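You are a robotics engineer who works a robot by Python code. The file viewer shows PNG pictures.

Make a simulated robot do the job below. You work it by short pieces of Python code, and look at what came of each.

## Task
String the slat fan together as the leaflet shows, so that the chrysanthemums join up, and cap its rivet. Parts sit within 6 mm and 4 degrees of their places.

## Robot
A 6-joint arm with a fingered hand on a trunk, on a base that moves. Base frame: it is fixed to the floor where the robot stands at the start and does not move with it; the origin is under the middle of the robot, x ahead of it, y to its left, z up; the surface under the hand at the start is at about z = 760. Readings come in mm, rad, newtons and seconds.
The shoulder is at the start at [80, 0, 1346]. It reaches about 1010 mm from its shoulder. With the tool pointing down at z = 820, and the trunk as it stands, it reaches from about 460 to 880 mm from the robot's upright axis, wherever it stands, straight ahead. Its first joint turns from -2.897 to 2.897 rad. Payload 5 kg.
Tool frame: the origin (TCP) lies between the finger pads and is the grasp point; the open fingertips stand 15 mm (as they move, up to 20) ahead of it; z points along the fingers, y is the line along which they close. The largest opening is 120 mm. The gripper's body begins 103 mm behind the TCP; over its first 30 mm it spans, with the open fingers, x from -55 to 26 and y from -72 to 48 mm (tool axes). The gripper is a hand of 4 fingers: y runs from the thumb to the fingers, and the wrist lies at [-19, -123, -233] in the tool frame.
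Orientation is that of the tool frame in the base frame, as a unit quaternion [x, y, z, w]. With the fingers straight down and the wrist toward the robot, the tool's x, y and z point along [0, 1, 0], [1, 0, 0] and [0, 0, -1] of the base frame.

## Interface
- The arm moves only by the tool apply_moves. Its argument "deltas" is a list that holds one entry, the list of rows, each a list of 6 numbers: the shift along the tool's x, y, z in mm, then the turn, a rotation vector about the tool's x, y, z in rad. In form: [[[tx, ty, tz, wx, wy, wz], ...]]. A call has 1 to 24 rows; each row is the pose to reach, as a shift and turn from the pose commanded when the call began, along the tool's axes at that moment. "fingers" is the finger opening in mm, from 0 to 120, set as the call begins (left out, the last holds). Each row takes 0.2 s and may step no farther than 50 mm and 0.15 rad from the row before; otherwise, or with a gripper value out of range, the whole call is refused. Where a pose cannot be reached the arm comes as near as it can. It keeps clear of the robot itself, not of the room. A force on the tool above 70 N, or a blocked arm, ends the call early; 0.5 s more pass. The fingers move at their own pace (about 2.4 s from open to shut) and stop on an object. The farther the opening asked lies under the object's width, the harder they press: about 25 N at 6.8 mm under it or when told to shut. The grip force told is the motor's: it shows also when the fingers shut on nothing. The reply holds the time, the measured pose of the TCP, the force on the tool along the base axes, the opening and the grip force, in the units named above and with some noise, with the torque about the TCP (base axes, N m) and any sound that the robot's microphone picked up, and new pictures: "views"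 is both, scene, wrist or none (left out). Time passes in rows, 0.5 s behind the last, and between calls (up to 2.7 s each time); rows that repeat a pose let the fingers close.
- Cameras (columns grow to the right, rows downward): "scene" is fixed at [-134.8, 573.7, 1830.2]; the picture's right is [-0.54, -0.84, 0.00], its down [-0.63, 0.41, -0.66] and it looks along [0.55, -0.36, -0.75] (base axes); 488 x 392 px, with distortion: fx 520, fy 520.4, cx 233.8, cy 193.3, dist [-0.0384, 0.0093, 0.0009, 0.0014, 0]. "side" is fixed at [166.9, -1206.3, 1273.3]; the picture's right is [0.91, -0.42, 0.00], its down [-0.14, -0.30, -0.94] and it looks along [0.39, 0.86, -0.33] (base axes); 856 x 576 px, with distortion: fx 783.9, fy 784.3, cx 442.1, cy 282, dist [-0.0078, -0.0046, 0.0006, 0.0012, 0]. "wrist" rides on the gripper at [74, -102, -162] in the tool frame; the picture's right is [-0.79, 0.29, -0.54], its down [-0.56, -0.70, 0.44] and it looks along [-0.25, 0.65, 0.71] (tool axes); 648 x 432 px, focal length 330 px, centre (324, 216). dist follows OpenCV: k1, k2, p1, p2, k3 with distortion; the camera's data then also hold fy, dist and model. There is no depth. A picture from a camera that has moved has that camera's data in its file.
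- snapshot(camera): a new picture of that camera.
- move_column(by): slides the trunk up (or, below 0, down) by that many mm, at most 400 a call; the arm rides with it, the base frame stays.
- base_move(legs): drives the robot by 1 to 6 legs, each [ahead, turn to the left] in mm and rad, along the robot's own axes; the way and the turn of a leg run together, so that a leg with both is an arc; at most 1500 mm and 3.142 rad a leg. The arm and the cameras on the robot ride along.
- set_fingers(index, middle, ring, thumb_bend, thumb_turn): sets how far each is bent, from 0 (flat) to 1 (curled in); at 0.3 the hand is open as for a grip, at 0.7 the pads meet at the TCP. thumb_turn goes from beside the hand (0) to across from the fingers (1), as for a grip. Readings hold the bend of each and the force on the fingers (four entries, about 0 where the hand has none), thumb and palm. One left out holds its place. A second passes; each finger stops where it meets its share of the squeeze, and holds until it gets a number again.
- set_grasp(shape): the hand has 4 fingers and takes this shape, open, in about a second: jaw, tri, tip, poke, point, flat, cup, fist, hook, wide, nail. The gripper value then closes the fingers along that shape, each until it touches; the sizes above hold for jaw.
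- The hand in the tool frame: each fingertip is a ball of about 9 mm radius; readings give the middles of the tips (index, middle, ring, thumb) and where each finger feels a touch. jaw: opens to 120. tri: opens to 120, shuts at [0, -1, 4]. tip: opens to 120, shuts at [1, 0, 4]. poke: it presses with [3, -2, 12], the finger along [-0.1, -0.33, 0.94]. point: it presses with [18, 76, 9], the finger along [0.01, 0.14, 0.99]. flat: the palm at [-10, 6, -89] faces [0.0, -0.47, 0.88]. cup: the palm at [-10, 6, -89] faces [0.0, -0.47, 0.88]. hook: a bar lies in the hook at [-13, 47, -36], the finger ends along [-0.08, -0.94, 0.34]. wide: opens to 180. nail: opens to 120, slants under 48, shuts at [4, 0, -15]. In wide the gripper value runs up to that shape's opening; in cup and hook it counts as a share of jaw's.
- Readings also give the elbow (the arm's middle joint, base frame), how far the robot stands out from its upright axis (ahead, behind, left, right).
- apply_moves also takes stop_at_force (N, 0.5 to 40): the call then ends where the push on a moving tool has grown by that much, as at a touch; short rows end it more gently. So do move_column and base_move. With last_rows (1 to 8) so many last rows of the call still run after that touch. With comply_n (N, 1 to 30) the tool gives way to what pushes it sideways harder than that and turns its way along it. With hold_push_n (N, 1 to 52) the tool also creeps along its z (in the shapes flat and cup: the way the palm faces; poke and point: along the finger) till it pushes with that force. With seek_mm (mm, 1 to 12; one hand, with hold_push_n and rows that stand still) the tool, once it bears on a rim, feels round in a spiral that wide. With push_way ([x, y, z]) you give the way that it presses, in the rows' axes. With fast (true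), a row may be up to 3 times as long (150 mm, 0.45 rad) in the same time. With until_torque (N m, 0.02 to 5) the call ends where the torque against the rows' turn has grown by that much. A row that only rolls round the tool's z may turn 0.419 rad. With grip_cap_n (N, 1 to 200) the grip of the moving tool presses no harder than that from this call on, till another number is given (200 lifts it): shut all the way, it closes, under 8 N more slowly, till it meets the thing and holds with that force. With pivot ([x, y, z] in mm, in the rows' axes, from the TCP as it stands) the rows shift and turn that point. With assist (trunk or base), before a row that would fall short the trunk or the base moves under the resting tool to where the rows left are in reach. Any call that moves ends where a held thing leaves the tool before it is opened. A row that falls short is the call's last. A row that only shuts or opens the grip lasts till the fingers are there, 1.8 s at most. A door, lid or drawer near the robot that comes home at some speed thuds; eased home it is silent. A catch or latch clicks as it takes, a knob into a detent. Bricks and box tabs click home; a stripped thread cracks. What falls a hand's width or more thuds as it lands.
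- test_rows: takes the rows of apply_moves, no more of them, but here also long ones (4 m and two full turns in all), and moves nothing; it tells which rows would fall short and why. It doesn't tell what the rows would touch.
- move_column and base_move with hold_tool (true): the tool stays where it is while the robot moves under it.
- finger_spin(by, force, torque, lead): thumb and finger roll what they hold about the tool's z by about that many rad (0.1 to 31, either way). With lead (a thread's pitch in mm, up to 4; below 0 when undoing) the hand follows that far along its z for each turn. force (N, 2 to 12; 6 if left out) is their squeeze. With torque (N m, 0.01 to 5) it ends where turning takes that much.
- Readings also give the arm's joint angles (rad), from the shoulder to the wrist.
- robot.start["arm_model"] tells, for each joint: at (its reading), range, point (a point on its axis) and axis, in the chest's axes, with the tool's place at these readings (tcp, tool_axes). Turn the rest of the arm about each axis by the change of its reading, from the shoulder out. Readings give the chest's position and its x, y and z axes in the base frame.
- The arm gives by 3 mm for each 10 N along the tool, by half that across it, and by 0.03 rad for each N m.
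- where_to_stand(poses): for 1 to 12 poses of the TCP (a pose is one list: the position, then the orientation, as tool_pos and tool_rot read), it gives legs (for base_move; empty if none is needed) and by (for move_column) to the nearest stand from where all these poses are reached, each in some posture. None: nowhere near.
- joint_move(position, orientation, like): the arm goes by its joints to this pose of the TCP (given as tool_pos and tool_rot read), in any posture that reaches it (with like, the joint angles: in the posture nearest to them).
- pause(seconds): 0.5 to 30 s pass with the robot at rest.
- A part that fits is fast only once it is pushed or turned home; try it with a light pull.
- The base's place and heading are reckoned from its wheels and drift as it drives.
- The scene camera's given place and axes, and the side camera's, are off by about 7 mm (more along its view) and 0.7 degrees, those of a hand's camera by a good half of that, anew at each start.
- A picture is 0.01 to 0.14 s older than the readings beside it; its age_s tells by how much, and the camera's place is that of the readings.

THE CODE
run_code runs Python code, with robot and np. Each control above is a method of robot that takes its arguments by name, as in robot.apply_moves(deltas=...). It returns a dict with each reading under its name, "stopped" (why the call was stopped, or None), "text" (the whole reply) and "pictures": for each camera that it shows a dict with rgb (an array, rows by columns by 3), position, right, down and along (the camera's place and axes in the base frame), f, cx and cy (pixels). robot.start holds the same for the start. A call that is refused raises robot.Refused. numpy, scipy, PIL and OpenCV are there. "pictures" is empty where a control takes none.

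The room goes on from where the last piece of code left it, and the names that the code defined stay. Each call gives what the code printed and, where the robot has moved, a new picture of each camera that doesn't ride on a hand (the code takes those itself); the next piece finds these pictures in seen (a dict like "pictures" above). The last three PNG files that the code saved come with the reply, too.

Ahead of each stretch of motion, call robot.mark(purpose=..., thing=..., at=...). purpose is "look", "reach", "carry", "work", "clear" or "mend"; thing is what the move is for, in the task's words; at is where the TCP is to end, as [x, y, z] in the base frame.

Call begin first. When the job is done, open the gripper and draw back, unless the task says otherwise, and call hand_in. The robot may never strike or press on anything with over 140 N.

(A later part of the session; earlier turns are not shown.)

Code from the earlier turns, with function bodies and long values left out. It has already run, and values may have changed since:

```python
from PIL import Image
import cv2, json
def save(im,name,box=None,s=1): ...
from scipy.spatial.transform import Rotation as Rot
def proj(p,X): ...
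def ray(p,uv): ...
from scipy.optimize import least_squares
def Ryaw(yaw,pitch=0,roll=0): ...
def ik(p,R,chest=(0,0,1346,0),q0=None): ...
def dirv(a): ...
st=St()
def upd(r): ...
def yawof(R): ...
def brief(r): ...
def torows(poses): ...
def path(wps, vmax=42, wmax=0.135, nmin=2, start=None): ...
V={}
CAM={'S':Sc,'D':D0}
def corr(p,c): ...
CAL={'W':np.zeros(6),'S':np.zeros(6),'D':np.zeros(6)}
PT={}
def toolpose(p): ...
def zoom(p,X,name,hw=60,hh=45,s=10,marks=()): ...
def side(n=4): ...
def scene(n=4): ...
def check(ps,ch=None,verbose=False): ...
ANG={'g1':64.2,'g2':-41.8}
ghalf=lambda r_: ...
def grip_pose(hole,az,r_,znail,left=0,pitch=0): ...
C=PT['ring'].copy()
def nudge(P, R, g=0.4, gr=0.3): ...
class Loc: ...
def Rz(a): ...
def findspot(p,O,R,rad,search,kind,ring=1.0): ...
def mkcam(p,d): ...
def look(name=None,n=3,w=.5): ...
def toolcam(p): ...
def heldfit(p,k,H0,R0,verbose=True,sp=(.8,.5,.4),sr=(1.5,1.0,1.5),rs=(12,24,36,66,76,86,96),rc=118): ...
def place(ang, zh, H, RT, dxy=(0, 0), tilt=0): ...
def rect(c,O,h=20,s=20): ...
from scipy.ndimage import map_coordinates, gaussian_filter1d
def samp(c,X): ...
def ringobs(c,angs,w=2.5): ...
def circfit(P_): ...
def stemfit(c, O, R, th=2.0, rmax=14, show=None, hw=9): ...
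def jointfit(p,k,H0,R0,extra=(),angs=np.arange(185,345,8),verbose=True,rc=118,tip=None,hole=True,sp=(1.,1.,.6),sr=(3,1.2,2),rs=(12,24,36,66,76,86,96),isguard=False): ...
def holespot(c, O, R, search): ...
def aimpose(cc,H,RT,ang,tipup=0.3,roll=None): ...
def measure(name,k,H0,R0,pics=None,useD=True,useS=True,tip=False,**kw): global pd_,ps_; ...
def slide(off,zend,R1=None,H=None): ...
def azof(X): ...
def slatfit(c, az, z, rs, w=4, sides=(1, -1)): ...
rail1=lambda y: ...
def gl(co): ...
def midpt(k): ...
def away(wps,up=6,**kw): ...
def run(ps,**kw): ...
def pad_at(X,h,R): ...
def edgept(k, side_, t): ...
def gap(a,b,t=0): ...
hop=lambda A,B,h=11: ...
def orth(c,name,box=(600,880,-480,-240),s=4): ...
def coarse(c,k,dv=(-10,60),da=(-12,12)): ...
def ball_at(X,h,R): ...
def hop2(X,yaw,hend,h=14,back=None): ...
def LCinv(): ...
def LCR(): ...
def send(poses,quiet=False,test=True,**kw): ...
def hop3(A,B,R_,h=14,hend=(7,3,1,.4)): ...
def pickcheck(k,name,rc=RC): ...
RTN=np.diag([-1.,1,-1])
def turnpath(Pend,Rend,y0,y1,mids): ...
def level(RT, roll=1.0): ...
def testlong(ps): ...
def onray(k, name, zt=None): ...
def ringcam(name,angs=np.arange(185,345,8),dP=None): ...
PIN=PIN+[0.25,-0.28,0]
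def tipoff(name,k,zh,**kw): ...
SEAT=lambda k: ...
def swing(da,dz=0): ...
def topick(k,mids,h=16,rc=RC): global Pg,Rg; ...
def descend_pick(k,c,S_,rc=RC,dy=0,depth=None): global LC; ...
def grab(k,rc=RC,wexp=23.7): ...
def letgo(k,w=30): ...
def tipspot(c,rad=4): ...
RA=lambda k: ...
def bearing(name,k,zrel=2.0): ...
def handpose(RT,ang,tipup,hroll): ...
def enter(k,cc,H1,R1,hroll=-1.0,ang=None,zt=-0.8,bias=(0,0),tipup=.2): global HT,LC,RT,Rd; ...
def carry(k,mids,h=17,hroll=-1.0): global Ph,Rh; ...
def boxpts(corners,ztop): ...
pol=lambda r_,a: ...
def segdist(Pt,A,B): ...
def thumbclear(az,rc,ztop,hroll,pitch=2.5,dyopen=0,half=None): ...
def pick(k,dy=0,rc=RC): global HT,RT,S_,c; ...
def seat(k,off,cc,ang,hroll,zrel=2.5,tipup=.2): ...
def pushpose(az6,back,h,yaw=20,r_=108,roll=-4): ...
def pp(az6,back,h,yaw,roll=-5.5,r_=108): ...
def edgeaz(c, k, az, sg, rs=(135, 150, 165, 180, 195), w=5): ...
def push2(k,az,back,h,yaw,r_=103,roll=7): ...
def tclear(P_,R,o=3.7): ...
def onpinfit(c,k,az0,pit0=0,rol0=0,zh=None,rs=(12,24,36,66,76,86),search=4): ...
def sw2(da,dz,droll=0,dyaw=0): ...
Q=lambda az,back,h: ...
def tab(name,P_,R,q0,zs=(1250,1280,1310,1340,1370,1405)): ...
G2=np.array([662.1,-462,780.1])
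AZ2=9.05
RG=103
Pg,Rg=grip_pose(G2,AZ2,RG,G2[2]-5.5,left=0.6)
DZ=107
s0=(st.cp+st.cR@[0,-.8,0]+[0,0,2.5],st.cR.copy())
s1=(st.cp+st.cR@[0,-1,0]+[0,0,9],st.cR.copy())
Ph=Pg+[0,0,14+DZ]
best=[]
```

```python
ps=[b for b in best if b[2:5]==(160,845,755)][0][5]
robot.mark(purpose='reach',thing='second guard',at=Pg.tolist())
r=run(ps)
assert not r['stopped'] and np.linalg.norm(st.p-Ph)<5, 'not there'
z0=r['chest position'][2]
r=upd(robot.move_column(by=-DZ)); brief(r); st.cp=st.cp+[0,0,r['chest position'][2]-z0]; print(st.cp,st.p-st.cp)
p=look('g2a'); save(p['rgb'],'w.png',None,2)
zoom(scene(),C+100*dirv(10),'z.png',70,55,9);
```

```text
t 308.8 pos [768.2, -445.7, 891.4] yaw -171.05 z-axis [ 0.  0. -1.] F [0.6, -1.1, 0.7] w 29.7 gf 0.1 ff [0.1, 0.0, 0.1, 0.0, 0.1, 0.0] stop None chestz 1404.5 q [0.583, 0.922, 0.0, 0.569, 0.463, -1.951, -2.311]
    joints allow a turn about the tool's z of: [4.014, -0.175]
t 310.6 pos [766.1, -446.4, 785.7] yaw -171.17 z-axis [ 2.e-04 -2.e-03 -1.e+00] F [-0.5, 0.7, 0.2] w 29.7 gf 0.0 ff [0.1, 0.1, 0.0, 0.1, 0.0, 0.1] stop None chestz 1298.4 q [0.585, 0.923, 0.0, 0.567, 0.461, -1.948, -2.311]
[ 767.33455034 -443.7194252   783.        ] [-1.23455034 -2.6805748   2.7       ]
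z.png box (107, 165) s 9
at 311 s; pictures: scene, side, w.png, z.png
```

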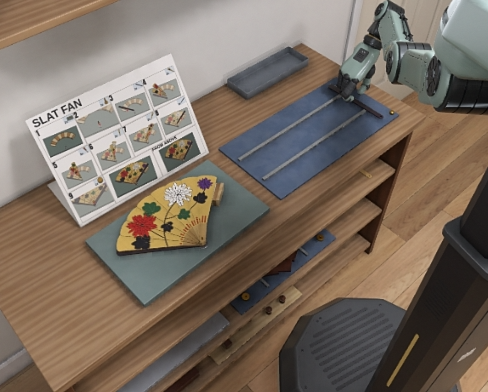

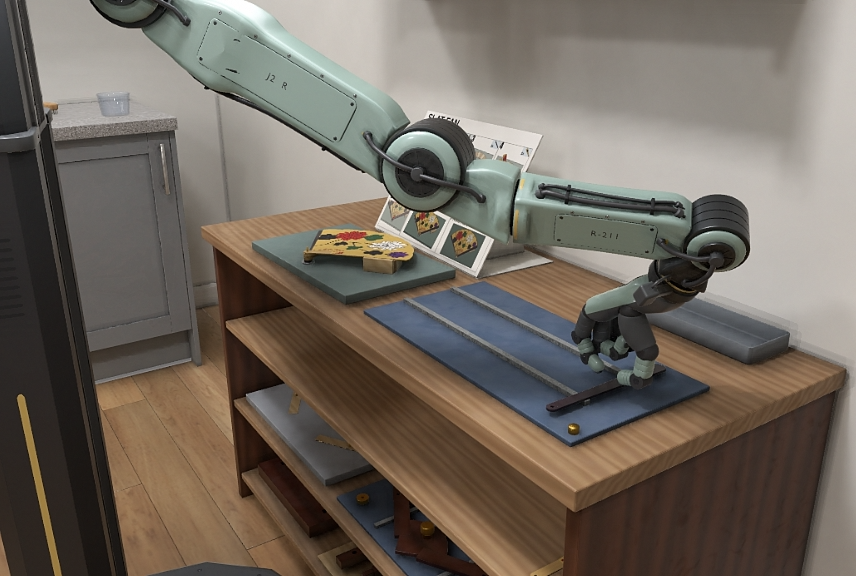

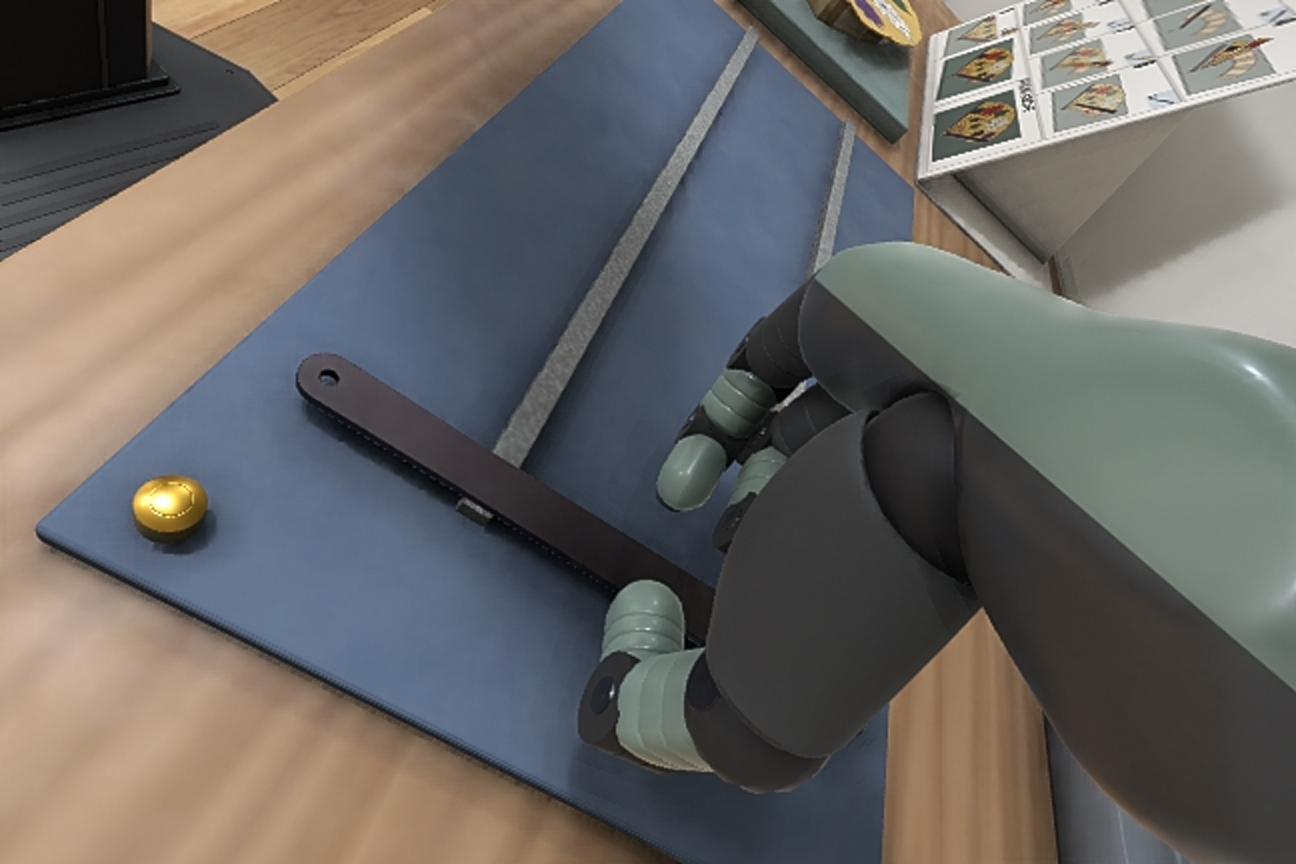

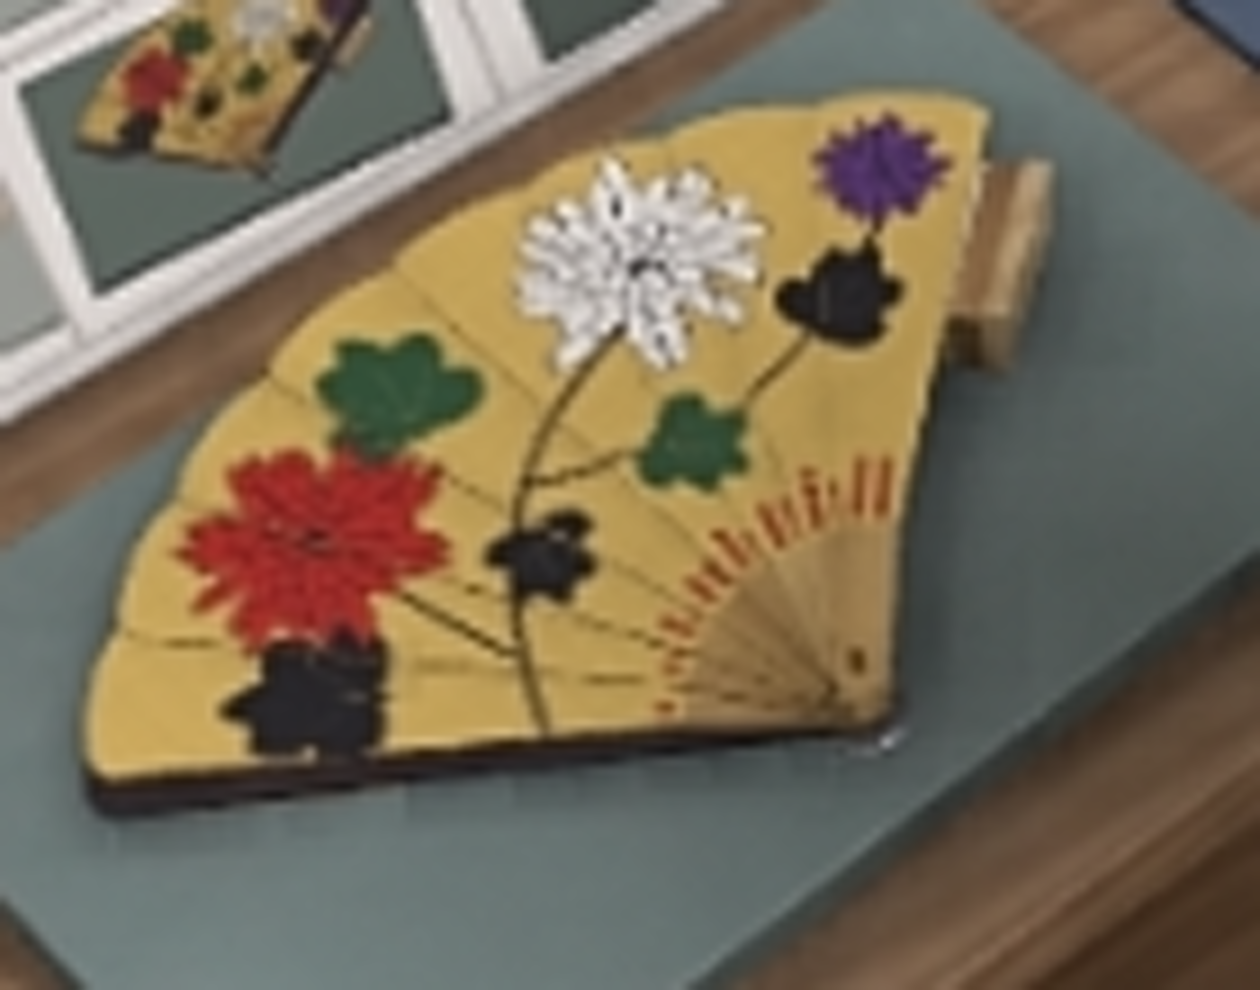

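```python
def goutline(O,R,rs=range(0,130,10)):
    return [O]+[O+R@[r_,sg*ghalf(r_),0] for r_ in rs for sg in (1,-1)]+[O+R@[7.8*np.cos(a),7.8*np.sin(a),0] for a in np.radians([135,180,225])]
c=corr(CAM['g2a'],CAL['W'])
print(CAM['g2a']['P']-st.cp, toolpose(V['g2a'])[0]-st.cp)
zoom(c,G2+40*dirv(AZ2)-[0,12,0],'z.png',150,90,6,marks=goutline(G2,Rz(AZ2))+[PT['cap']]+[PT['cap']+7*dirv(a) for a in range(0,360,45)]);
```

```text
[-0.61618434 -1.04344384  1.6375073 ] [-0.3059105   0.07196518  1.39376825]
z.png box (65, 152) s 6
at 311 s; pictures: z.png
```

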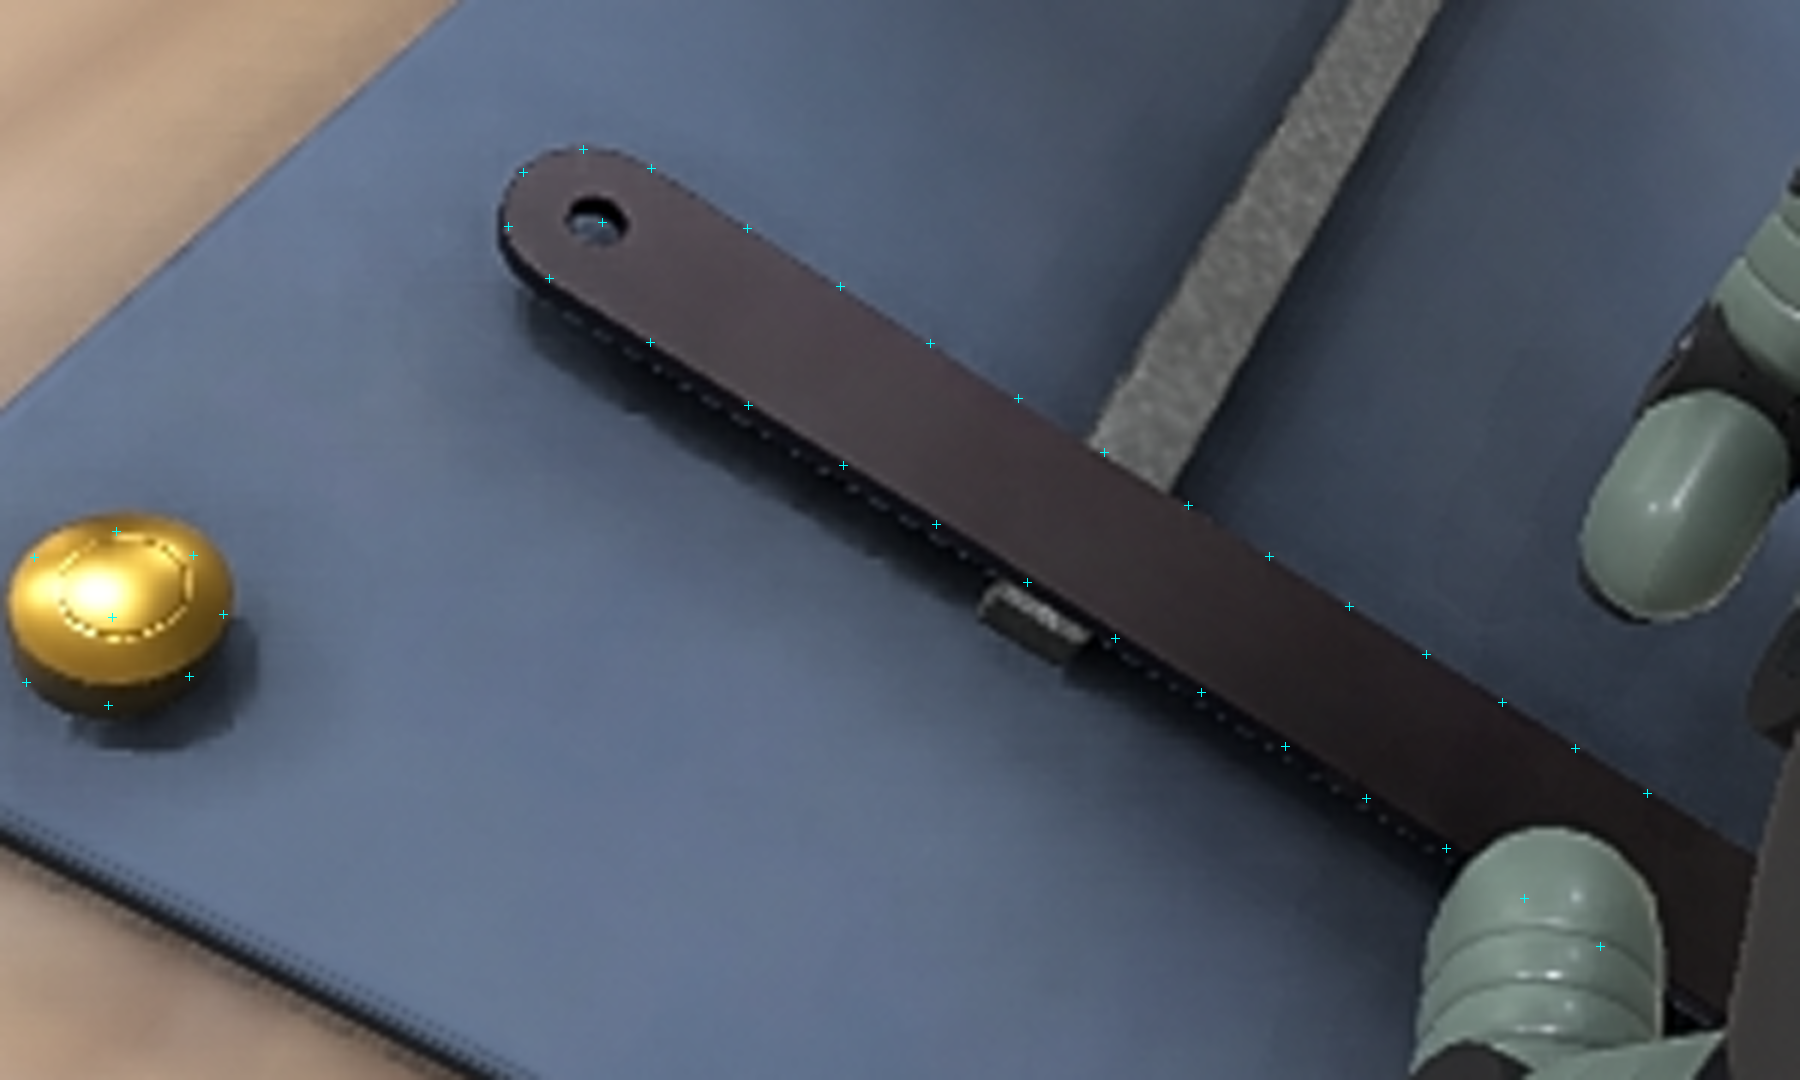

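```python
c=CAM['g2a']; nudge(c['P'],c['RR'],.7,.5); LC=Loc(c['P'],c['RR'])
Pg,Rg=grip_pose(G2,AZ2,RG,G2[2]-5.6,left=0.5); dz=c['P'][2]-Pg[2]; print(dz)
r=send([LC(Pg+[0,0,z],Rg) for z in (dz-3,7.5,3.2,1.1,0)],fingers=21)
c=look('g2b'); print(CAM['g2b']['P']-st.cp,r['fingertips'])
print('guard top in tool',(CAM['g2b']['RR'].T@(G2+RG*dirv(AZ2)-CAM['g2b']['P'])).round(2))
zoom(c,G2+48*dirv(AZ2)-[0,12,0],'z.png',160,100,5,marks=goutline(G2,Rz(AZ2)));
```

```text
16.637507299102026
t 312.0 pos [766.7, -445.6, 767.7] yaw -171.17 z-axis [-0.0018 -0.0021 -1.    ] F [0.9, -0.2, 0.8] w 22.0 gf 0.1 ff [0.0, 0.0, 0.0, 0.0, 0.0, 0.0] stop None chestz 1298.4 q [0.583, 0.956, 0.0, 0.445, 0.447, -1.869, -2.351]
    joints allow a turn about the tool's z of: [4.189, 0.0]
[ 0.13273053 -1.15790345  0.24018232] [[4.0, 20.0, -14.9], [-10.8, -4.6, -55.8], [-33.6, -8.4, -64.3], [2.9, -21.1, -16.7]]
guard top in tool [  3.99  -0.54 -12.35]
z.png box (76, 136) s 5
at 312 s; pictures: scene, side, z.png
```

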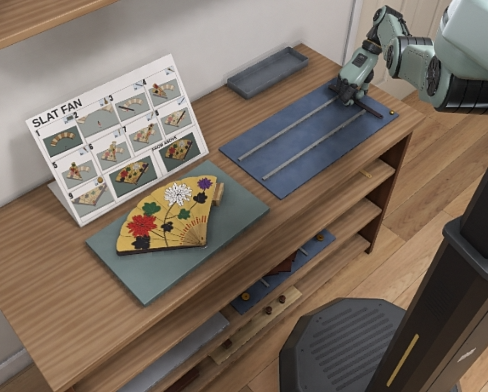

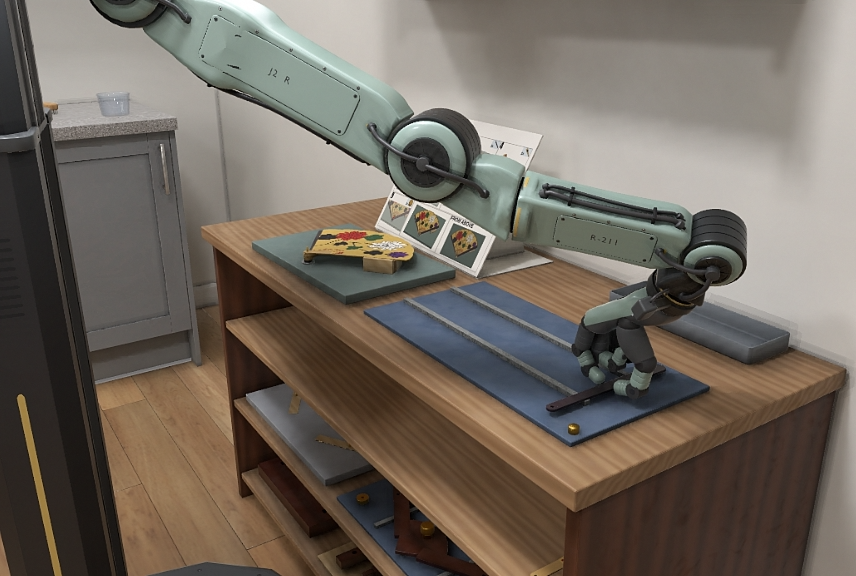

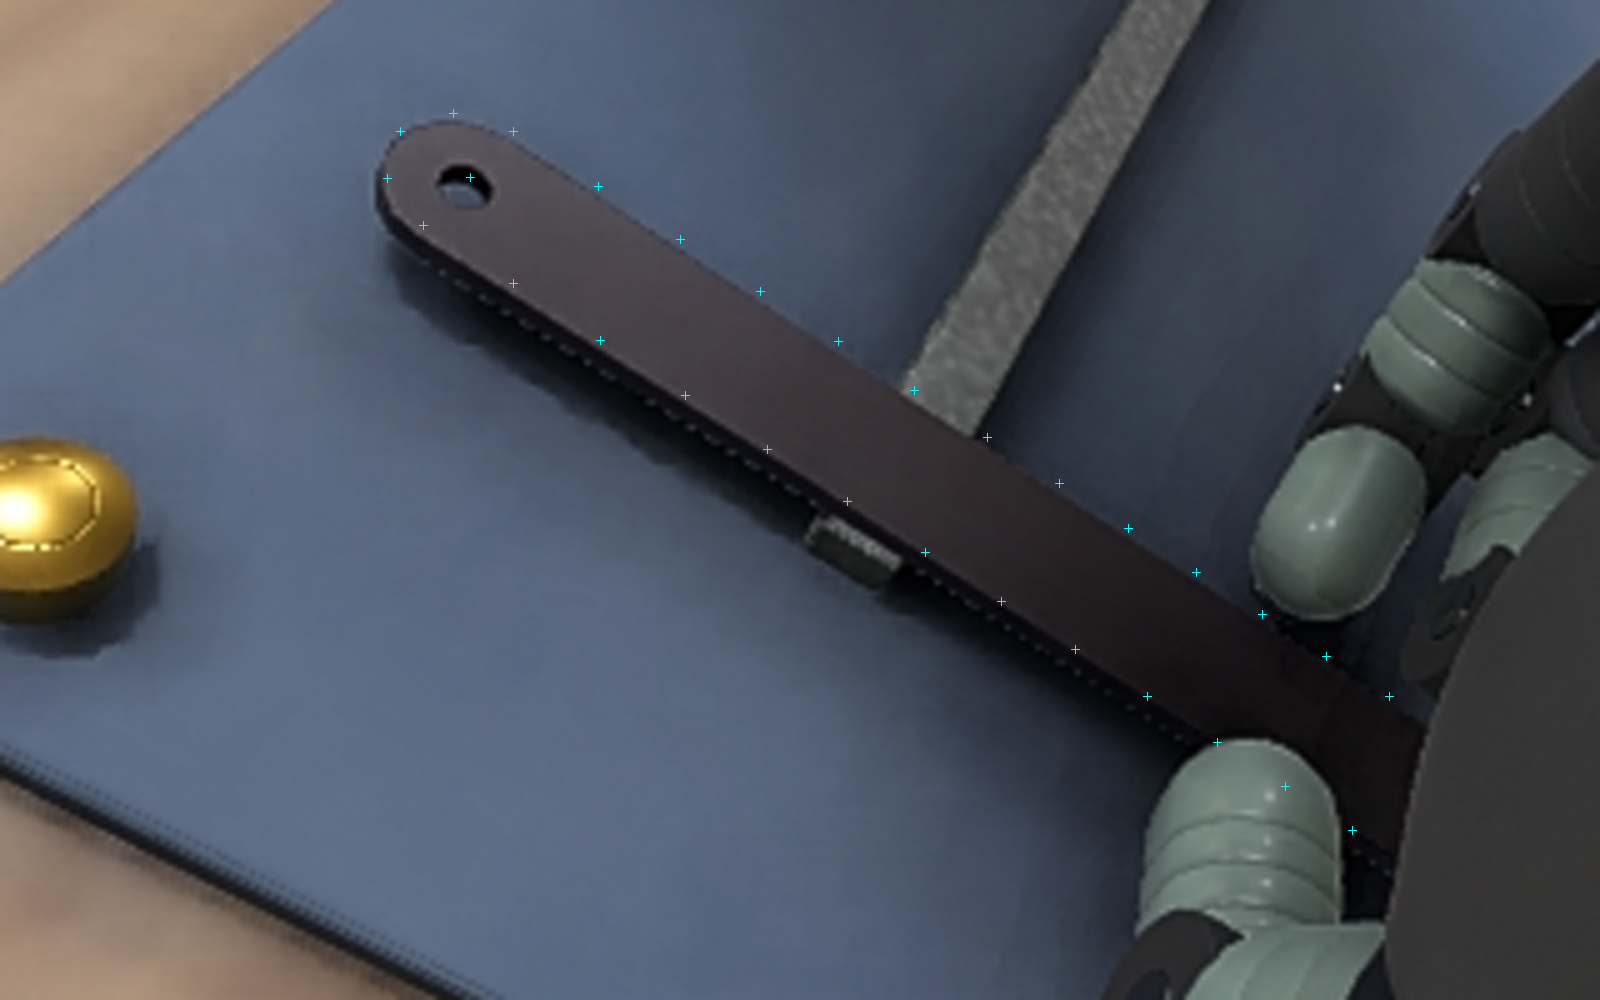

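```python
r=send([(st.cp,st.cR)],fingers=0,grip_cap_n=8); ff=r['finger forces']; print(r['fingertips'])
if 8<r['gripper_width']<15 and ff[0]>2.5 and ff[4]>2.5:
    Pa=st.cp.copy(); Ra=st.cR.copy()
    robot.mark(purpose='carry',thing='second guard',at=np.r_[(PIN+RG*dirv(-41.3))[:2],797].tolist())
    r=send([(Pa+[0,0,z],Ra) for z in (2,6,11,14)]); print(r['fingertips'])
c=look('g2d'); save(c['rgb'],'w.png',(60,120,420,400),4)
```

```text
t 313.3 pos [768.2, -446.2, 768.9] yaw -171.17 z-axis [ 2.e-04 -2.e-03 -1.e+00] F [0.5, -0.2, 2.6] w 13.1 gf 5.6 ff [3.6, 0.0, 0.1, 0.0, 3.5, 0.0] stop None chestz 1298.4 q [0.583, 0.956, 0.0, 0.449, 0.447, -1.871, -2.349]
    mean force: [0.06, -0.11, 0.74]
    touch: [[4.1, 8.2, -10.6], -, -, [1.7, -10.0, -9.4]]
    joints allow a turn about the tool's z of: [4.189, 0.0]
[[5.1, 14.1, -15.1], [-11.1, -4.8, -62.8], [-32.9, -8.0, -71.3], [3.0, -17.5, -17.6]]
t 314.6 pos [767.3, -446.0, 782.2] yaw -171.17 z-axis [ 2.e-04 -2.e-03 -1.e+00] F [0.1, 0.0, 0.2] w 9.6 gf 7.4 ff [7.4, 0.0, 0.1, 0.1, 6.6, 0.1] stop None chestz 1298.4 q [0.583, 0.927, 0.0, 0.548, 0.459, -1.936, -2.318]
    touch: [[3.5, 5.7, -11.0], -, -, [0.9, -10.1, -7.5]]
    joints allow a turn about the tool's z of: [4.014, -0.175]
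[[5.0, 13.5, -15.1], [-11.2, -3.3, -67.4], [-32.5, -5.7, -76.9], [1.2, -17.0, -16.6]]
at 315 s; pictures: scene, side, w.png
```

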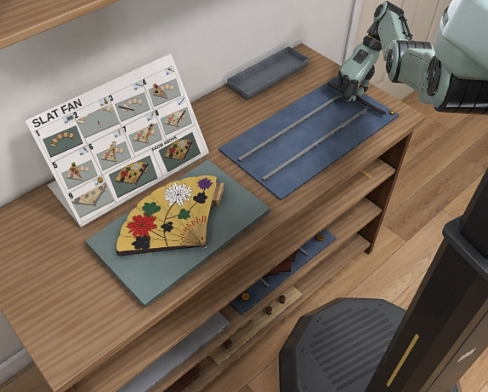

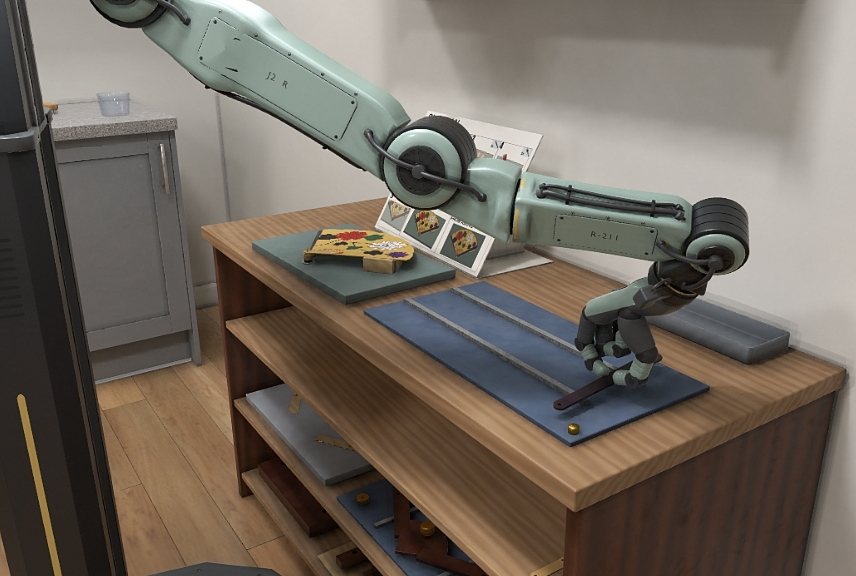

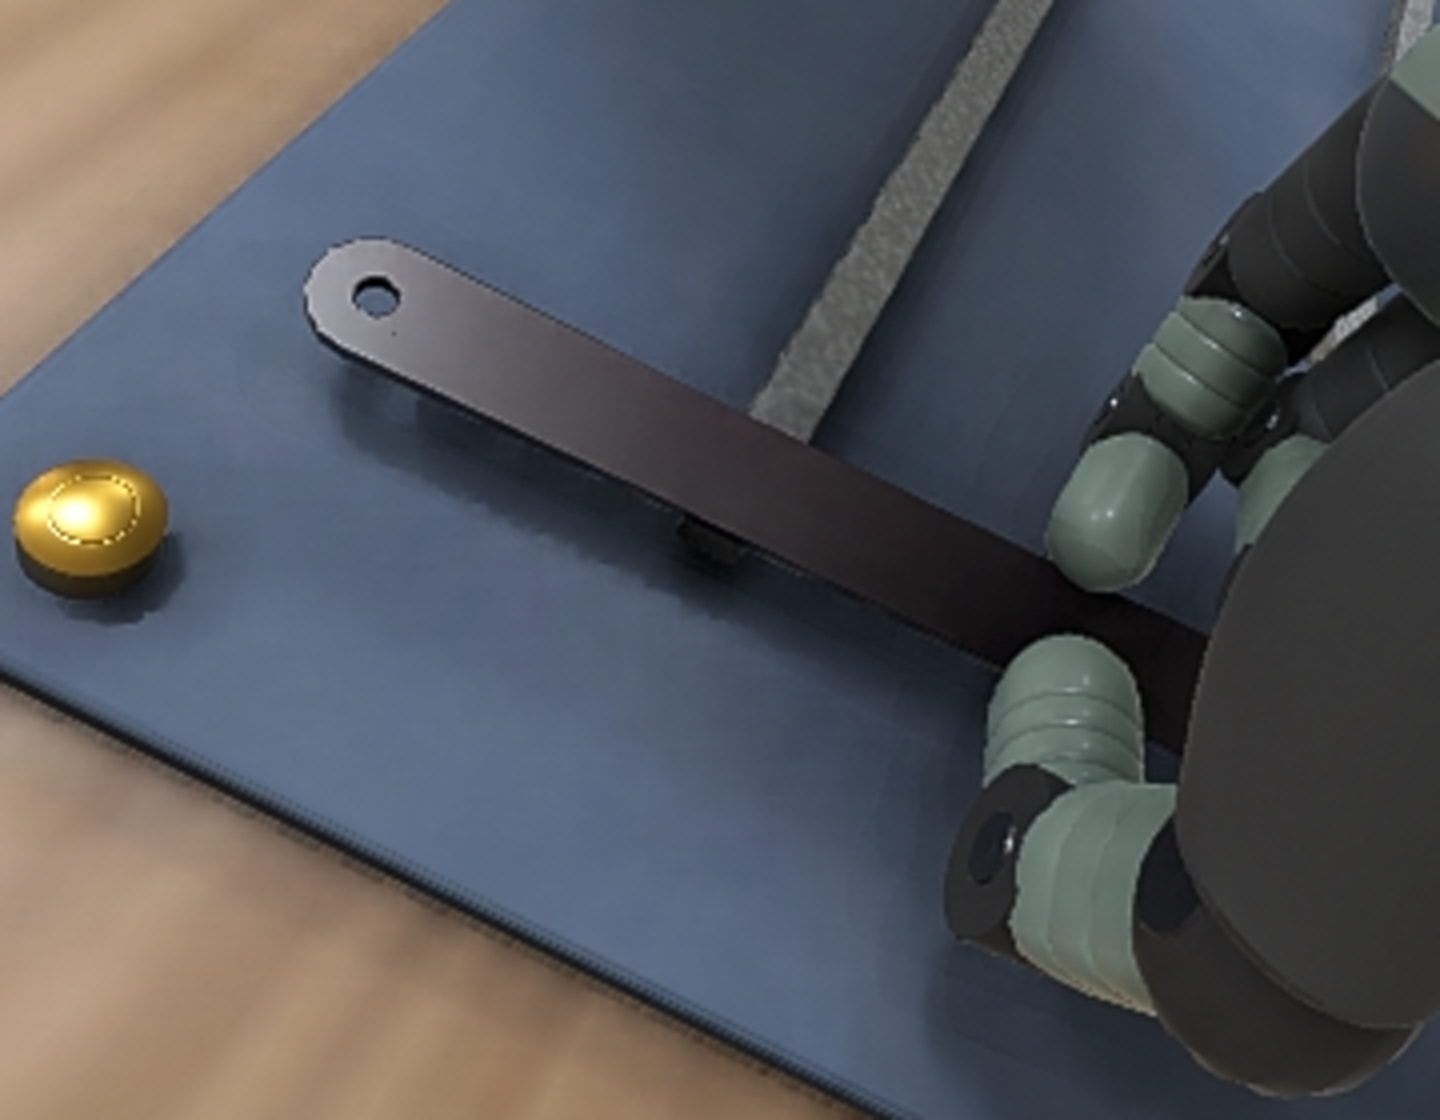

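```python
c=look('g2e'); sd=side()
a=zoom(sd,G2+95*dirv(AZ2)+[0,0,12],None,70,40,10)
b=cv2.resize(c['rgb'][165:345,125:405],None,fx=5,fy=5,interpolation=cv2.INTER_CUBIC); b=np.clip((b/255.)**.6*255,0,255).astype(np.uint8)
Image.fromarray(a).save('z.png'); Image.fromarray(b).save('w.png')
print(np.round(proj(sd,G2+95*dirv(AZ2)+[0,0,12])))
print(np.abs(V['g2e']['rgb'].astype(float)-V['g2d']['rgb'])[170:300,130:350].mean())
```

```text
[604. 378.]
0.9363053613053613
at 315 s; pictures: z.png, w.png
```

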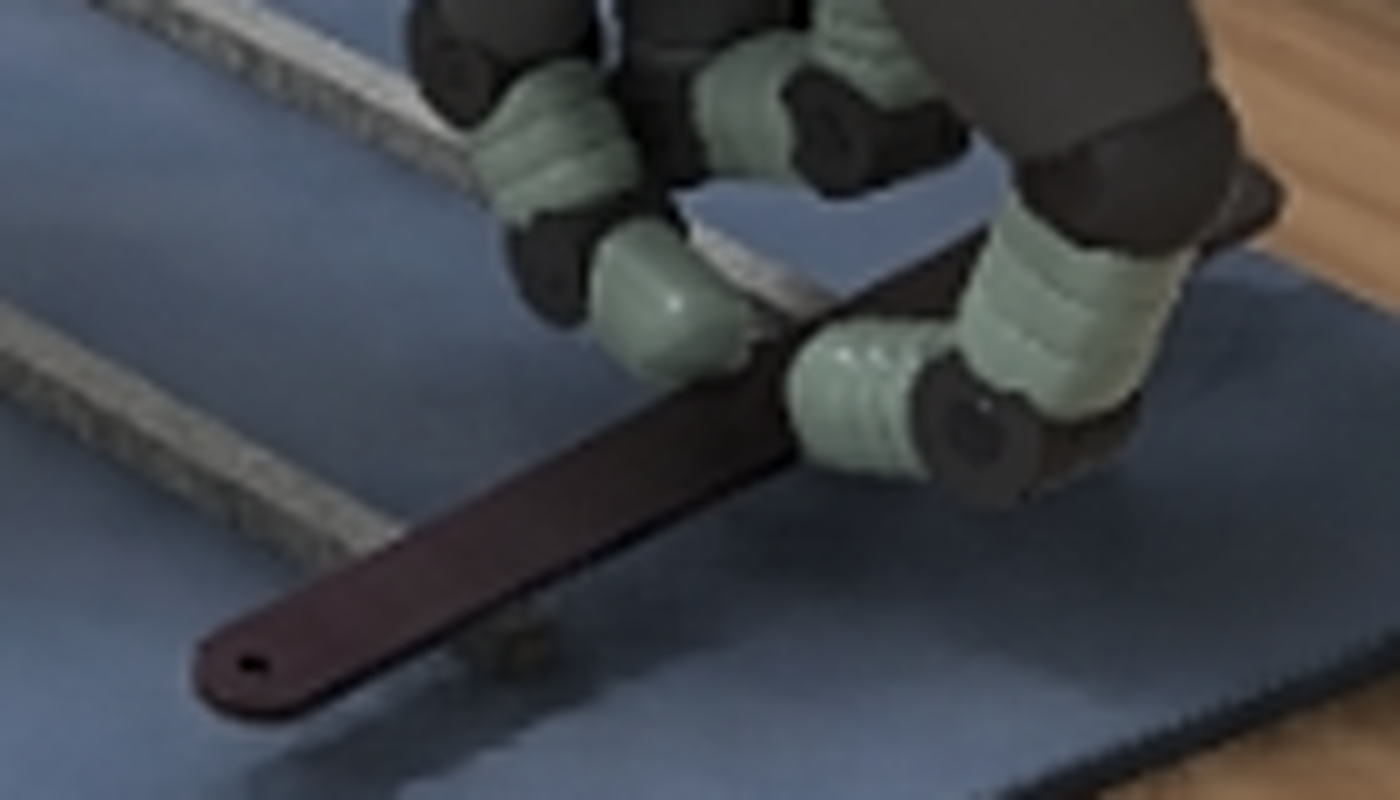

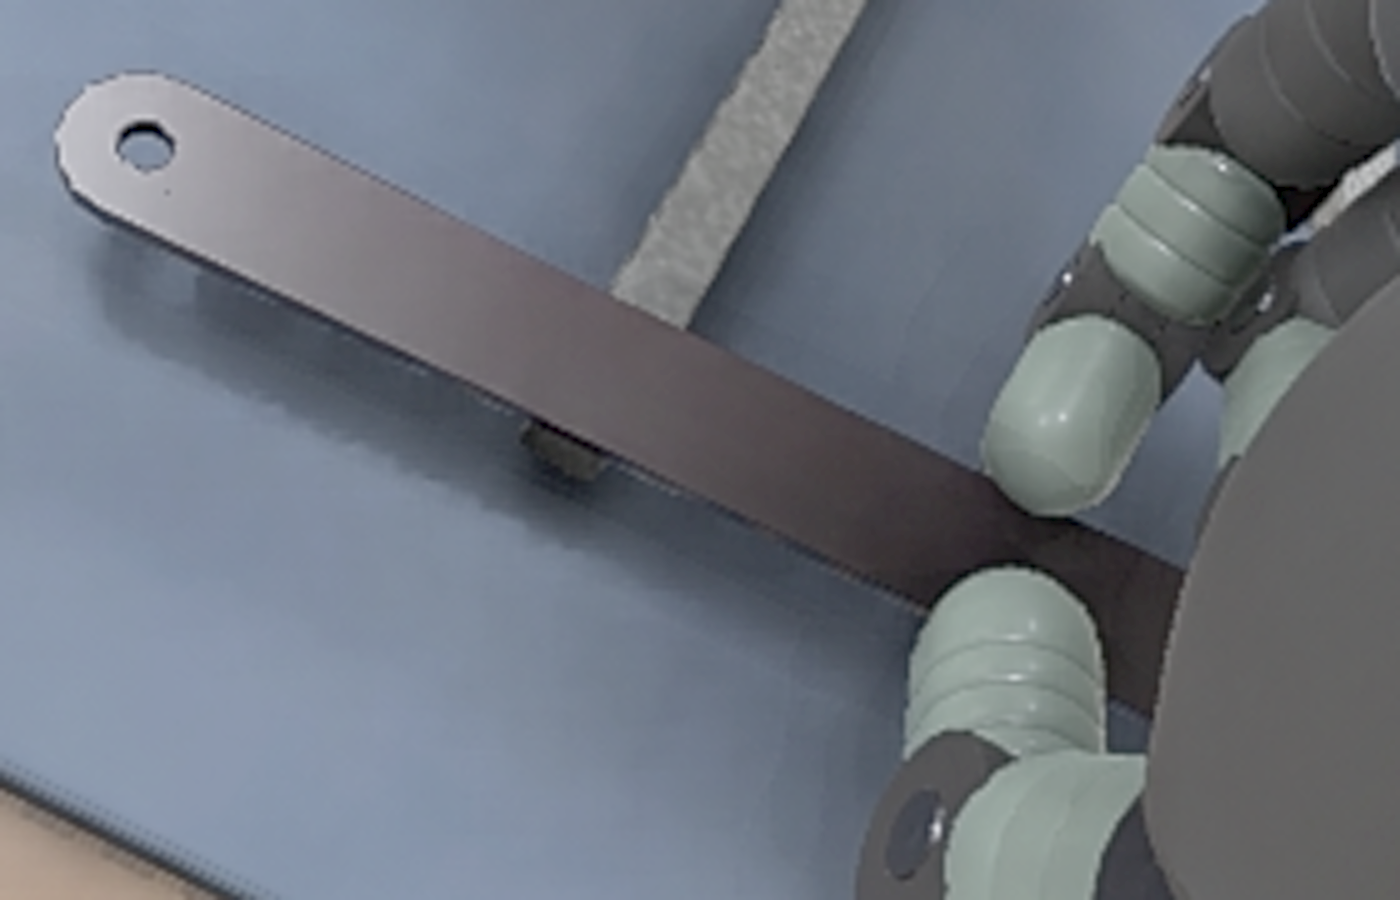

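```python
def gedges(c,O,R,rs,w=2.5,sides=(1,-1),arcs=(120,150,180,210)):
    # outline of the guard's top face, by the fall of red against blue (far side) and of brightness (near side)
    out=[]; t=np.arange(-w,w,.1)
    items=[(np.array([r_,sg*ghalf(r_),0]),np.array([0,sg,0.]),sg) for r_ in rs for sg in sides]+[(7.8*dirv(a),dirv(a),2) for a in arcs]
    for q,n,sg in items:
        tg=np.array([-n[1],n[0],0]); X=np.array([[O+R@(q+u*n+d*tg) for u in t] for d in ((-2,-1,0,1,2) if sg!=2 else (-.4,0,.4))])
        s=samp(c,X).mean(0); f=s[:,0] if sg==-1 else (s[:,0]-s[:,2]*GB[0])*GB[1]
        g=-gaussian_filter1d(f,4,order=1); i=int(np.argmax(g))
        if 3<i<len(t)-4: out.append((q,n,sg,proj(c,O+R@(q+t[i]*n)),g[i]))
    return out
GB=[1.0,1.0]
def gframe(x,G0,R0,rg):
    R=R0@Rot.from_euler('ZYX',[x[5],x[4],x[3]],degrees=True).as_matrix(); return G0+R0@x[:3]-R@np.array([rg,0,0]),R
p=CAM['g2e']; ct=toolcam(p); 
uvh=np.array([125+146.5/5-.4,165+146/5-.4]); uvs=np.array([604-70+254/10-.45,378-40+664/10-.45]); cw=mkcam(p,np.zeros(6))
pts=[(1,np.array([125+x/5-.4,165+y/5-.4])) for x,y in ((300,143),(500,240),(700,338),(900,432),(1150,556))]+[(-1,np.array([125+x/5-.4,165+y/5-.4])) for x,y in ((200,258),(400,353),(700,495),(900,592))]
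G0=np.array([3.,-2,-11]); R0=RTN.copy()
def hit(c,uv,O,R):
    v=ray(c,uv); return R.T@(c['position']+((O-c['position'])@R[:,2])/(v@R[:,2])*v-O)
def f(x):
    O,R=gframe(x,G0,R0,RG); res=[x[:3]/[1.5,1,1],x[3:]/[20,10,10],(proj(ct,O)-uvh)/.3,(proj(sd,cw['P']+cw['RR']@O)-uvs)/.7]
    for sg,uv in pts: q=hit(ct,uv,O,R); res.append([(q[1]-sg*ghalf(q[0]))/.4])
    return np.concatenate(res)
s=least_squares(f,np.zeros(6)); O,R=gframe(s.x,G0,R0,RG); print(s.x.round(2),s.cost,s.fun.round(1),O.round(1))
Ow=cw['P']+cw['RR']@O; Rw=cw['RR']@R; print(Ow.round(1),'az %.1f tipup %.1f leftup %.1f'%(yawof(Rw),np.degrees(Rw[2,0]),np.degrees(Rw[2,1])),'underside right at r=55',(Ow+Rw@[55,-8.6,-3.3]).round(1))
zoom(sd,G2+95*dirv(AZ2)+[0,0,12],'z.png',70,40,10,marks=goutline(Ow,Rw,range(0,211,30))); zoom(cw,Ow+55*Rw[:,0],'w.png',140,90,5,marks=goutline(Ow,Rw));
```

```text
[-0.59 -0.35 -0.29  5.7  -2.    6.48] 1.9850836825886613 [-0.4 -0.3 -0.3  0.3 -0.2  0.6 -0.1  0.5 -0.7 -0.8  0.1  0.  -0.3  0.4
 -0.5 -0.9 -0.4  0.4  0.4] [105.9 -14.   -7.1]
[ 664.9 -475.   789. ] az 15.4 tipup 2.0 leftup 5.6 underside right at r=55 [ 720.3 -468.3  786.7]
z.png box (534, 338) s 10
w.png box (113, 152) s 5
at 315 s; pictures: z.png, w.png
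```

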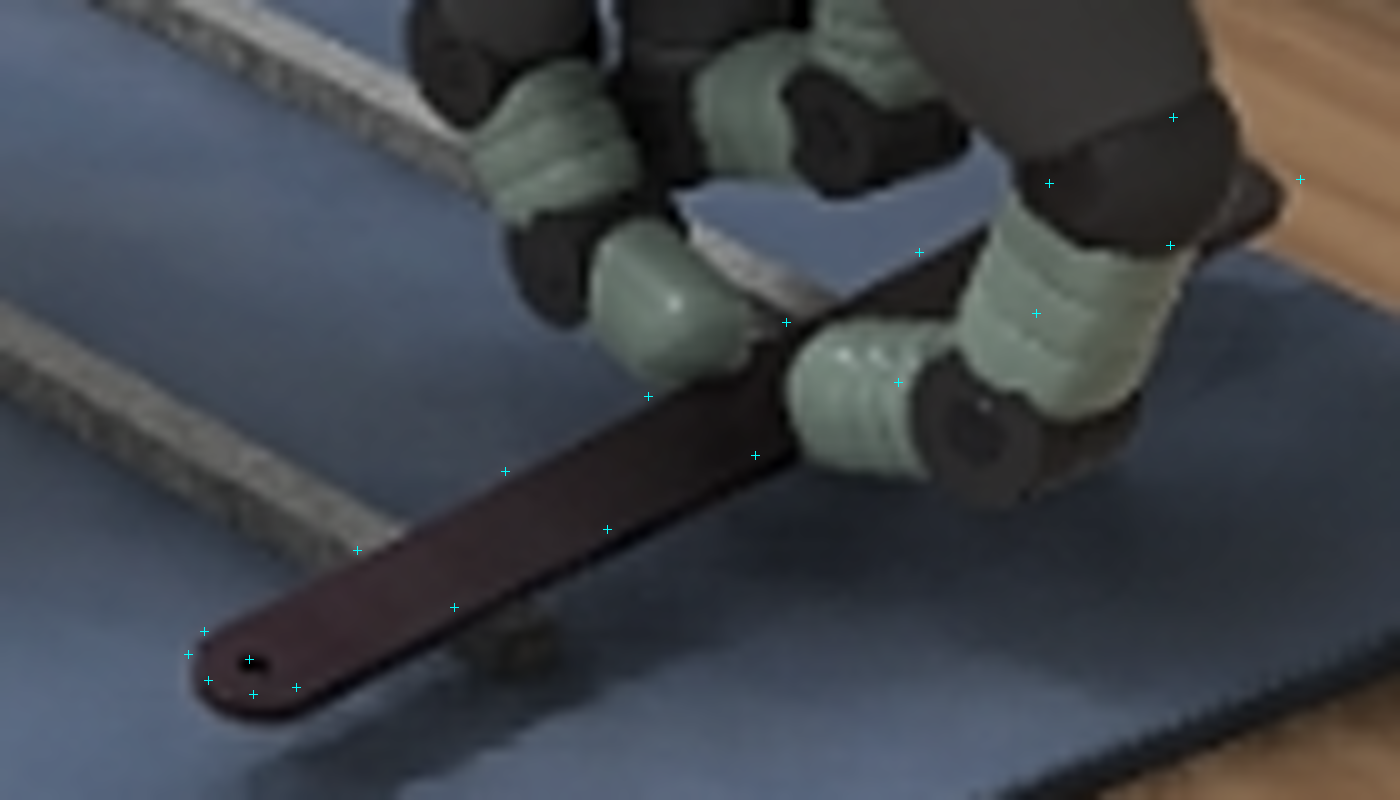

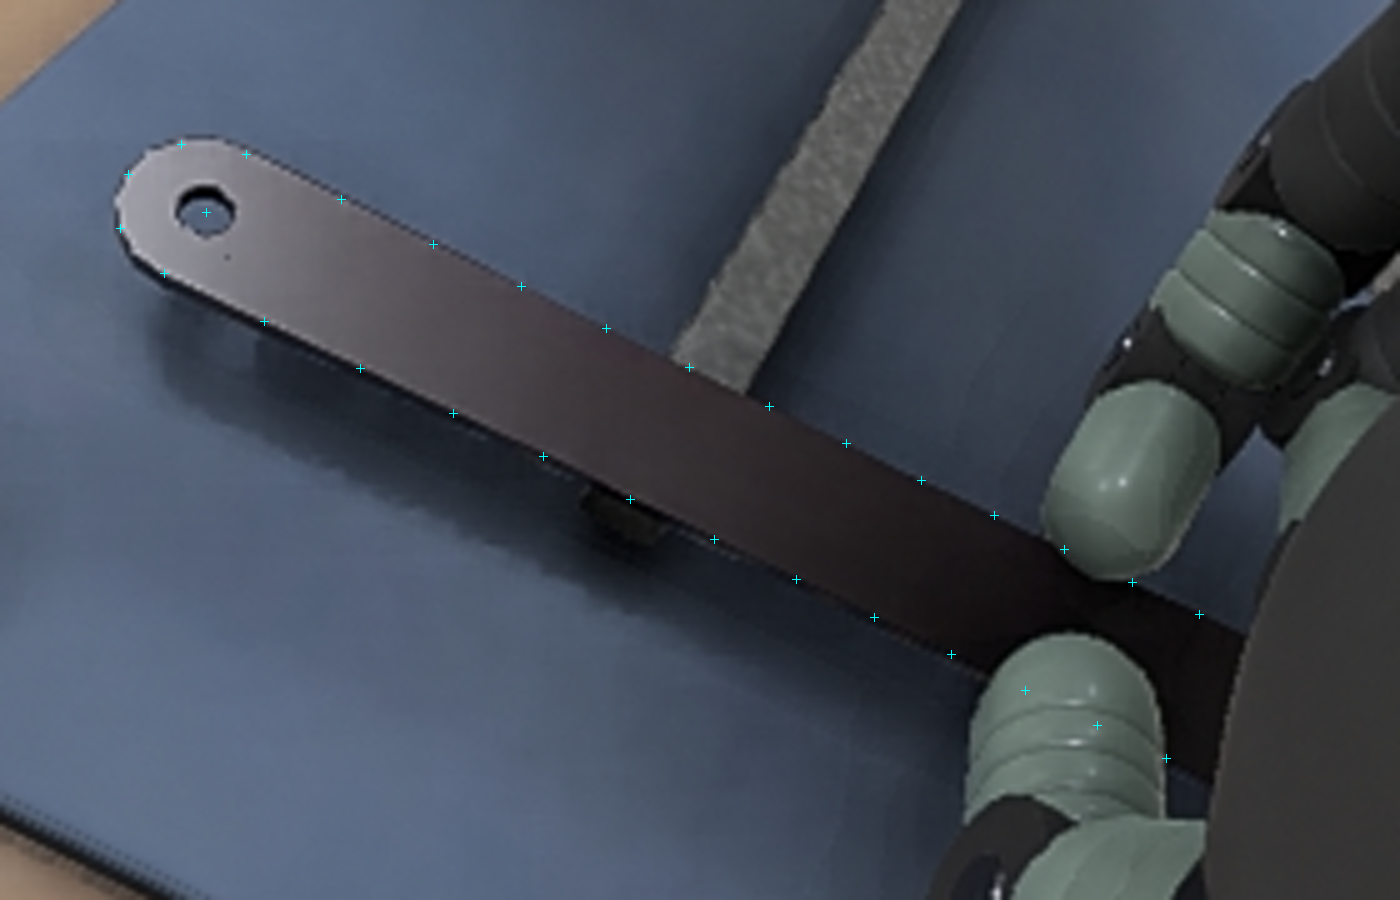

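```python
def f2(x): return np.r_[f(x),(x[3]-12)/1.5]
s=least_squares(f2,np.zeros(6)); HT,RT=gframe(s.x,G0,R0,RG); print(s.x.round(2),HT.round(1)); XG=s.x.copy()
AG=ANG['g2']+.6
Rh=handpose(RT,AG,.5,9.0); Ph=PIN+[0,0,15]-Rh@HT; Rw=Rh@RT; print(Ph.round(1),yawof(Rh),'leftup',np.degrees(Rw[2,1]))
Pf=np.r_[PIN[:2],809.0]-Rh@HT; print('release pose',Pf.round(1),tclear(Pf,Rh,-3),'index nail z',(Pf+Rh@[4,7,-6.3])[2],'index ball bottom',(Pf+Rh@[5,13.5,-15.1])[2]-9)
start=(st.cp+[0,0,DZ-1],st.cR.copy())
wps=[(np.array([755,-335,850.]),Ryaw(160,0,-1)),(np.array([690,-80,842.]),Ryaw(140,0,3)),(Ph+[8,-45,14],Rz(2)@Rh),(Ph,Rh)]
ps=path(wps,start=start,vmax=42,wmax=.125); o=check(ps,ch=(183.3,-142.9,1404.5,-0.0715)); print(len(ps),o[:,4].round(2),o[:,1].round(2))
```

```text
[-0.62 -0.29 -0.62 10.22 -1.98  6.42] [105.9 -13.8  -6.8]
[620.4 166.8 819. ] 132.15521219153894 leftup 1.3247242822550844
release pose [620.4 166.8 799.3] {'stop': 14.6, 's9': 18.3, 's8': 22.2} index nail z 804.4220582990737 index ball bottom 803.104515275088
max err 0.0 qmin [-0.74 -0.04  0.64  0.04 -1.95 -2.25] qmax [ 0.58  0.87  1.98  0.67 -1.4  -0.06]
19 [-1.95 -1.95 -1.93 -1.9  -1.86 -1.83 -1.8  -1.76 -1.71 -1.66 -1.6  -1.55
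 -1.52 -1.49 -1.47 -1.46 -1.46 -1.42 -1.4 ] [ 0.87  0.78  0.68  0.58  0.48  0.39  0.3   0.23  0.15  0.09  0.04 -0.01
 -0.03 -0.04 -0.04 -0.02  0.01  0.03  0.05]
at 315 s; pictures: none, as the robot has not moved
```

```python
z0=st.r['chest position'][2]
r=upd(robot.move_column(by=DZ)); brief(r); st.cp=st.cp+[0,0,r['chest position'][2]-z0]
ff=r['finger forces']; c=look('g2f'); 
uv0=uvh; fs=findspot(toolcam(CAM['g2f']),HT,RT,2.3,3,'dark',2); print(fs,uvh)
assert ff[0]>3 and ff[4]>3 and r['gripper_width']>7.5, 'grip changed'
ps=path(wps,vmax=42,wmax=.125); o=check(ps)
r=run(ps); print(r['fingertips'])
c=look('g2g'); save(c['rgb'],'w.png',(60,120,420,400),4); sd=side(); zoom(sd,PIN+40*dirv(-40),'z.png',50,28,14);
```

```text
t 316.4 pos [768.0, -445.2, 888.8] yaw -171.17 z-axis [ 2.e-04 -2.e-03 -1.e+00] F [0.5, -1.2, -0.4] w 9.6 gf 8.0 ff [7.4, 0.0, 0.0, 0.0, 6.7, 0.0] stop None chestz 1405.9 q [0.583, 0.925, 0.0, 0.553, 0.459, -1.939, -2.314]
    touch: [[4.4, 6.4, -11.0], -, -, [2.7, -11.0, -6.2]]
None [153.9 193.8]
max err 0.0 qmin [-0.74 -0.04  0.64  0.04 -1.95 -2.25] qmax [ 0.58  0.87  1.98  0.67 -1.4  -0.07]
t 320.6 pos [620.1, 165.8, 819.6] yaw 132.30 z-axis [-0.1192 -0.1021 -0.9876] F [0.2, 0.1, -0.8] w 8.9 gf 8.4 ff [10.3, 0.0, 0.0, 0.1, 7.1, 0.0] stop None chestz 1405.9 q [-0.733, 0.04, 0.0, 1.845, 0.042, -1.4, -0.075]
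    touch: [[3.7, 7.3, -9.3], -, -, [-0.8, -9.7, -7.7]]
    joints allow a turn about the tool's z of: [1.571, -1.745]
[[5.2, 12.9, -14.1], [-10.8, -2.6, -69.3], [-31.5, -4.8, -77.5], [2.6, -16.4, -17.2]]
z.png box (276, 220) s 14
at 321 s; pictures: scene, side, w.png, z.png
```

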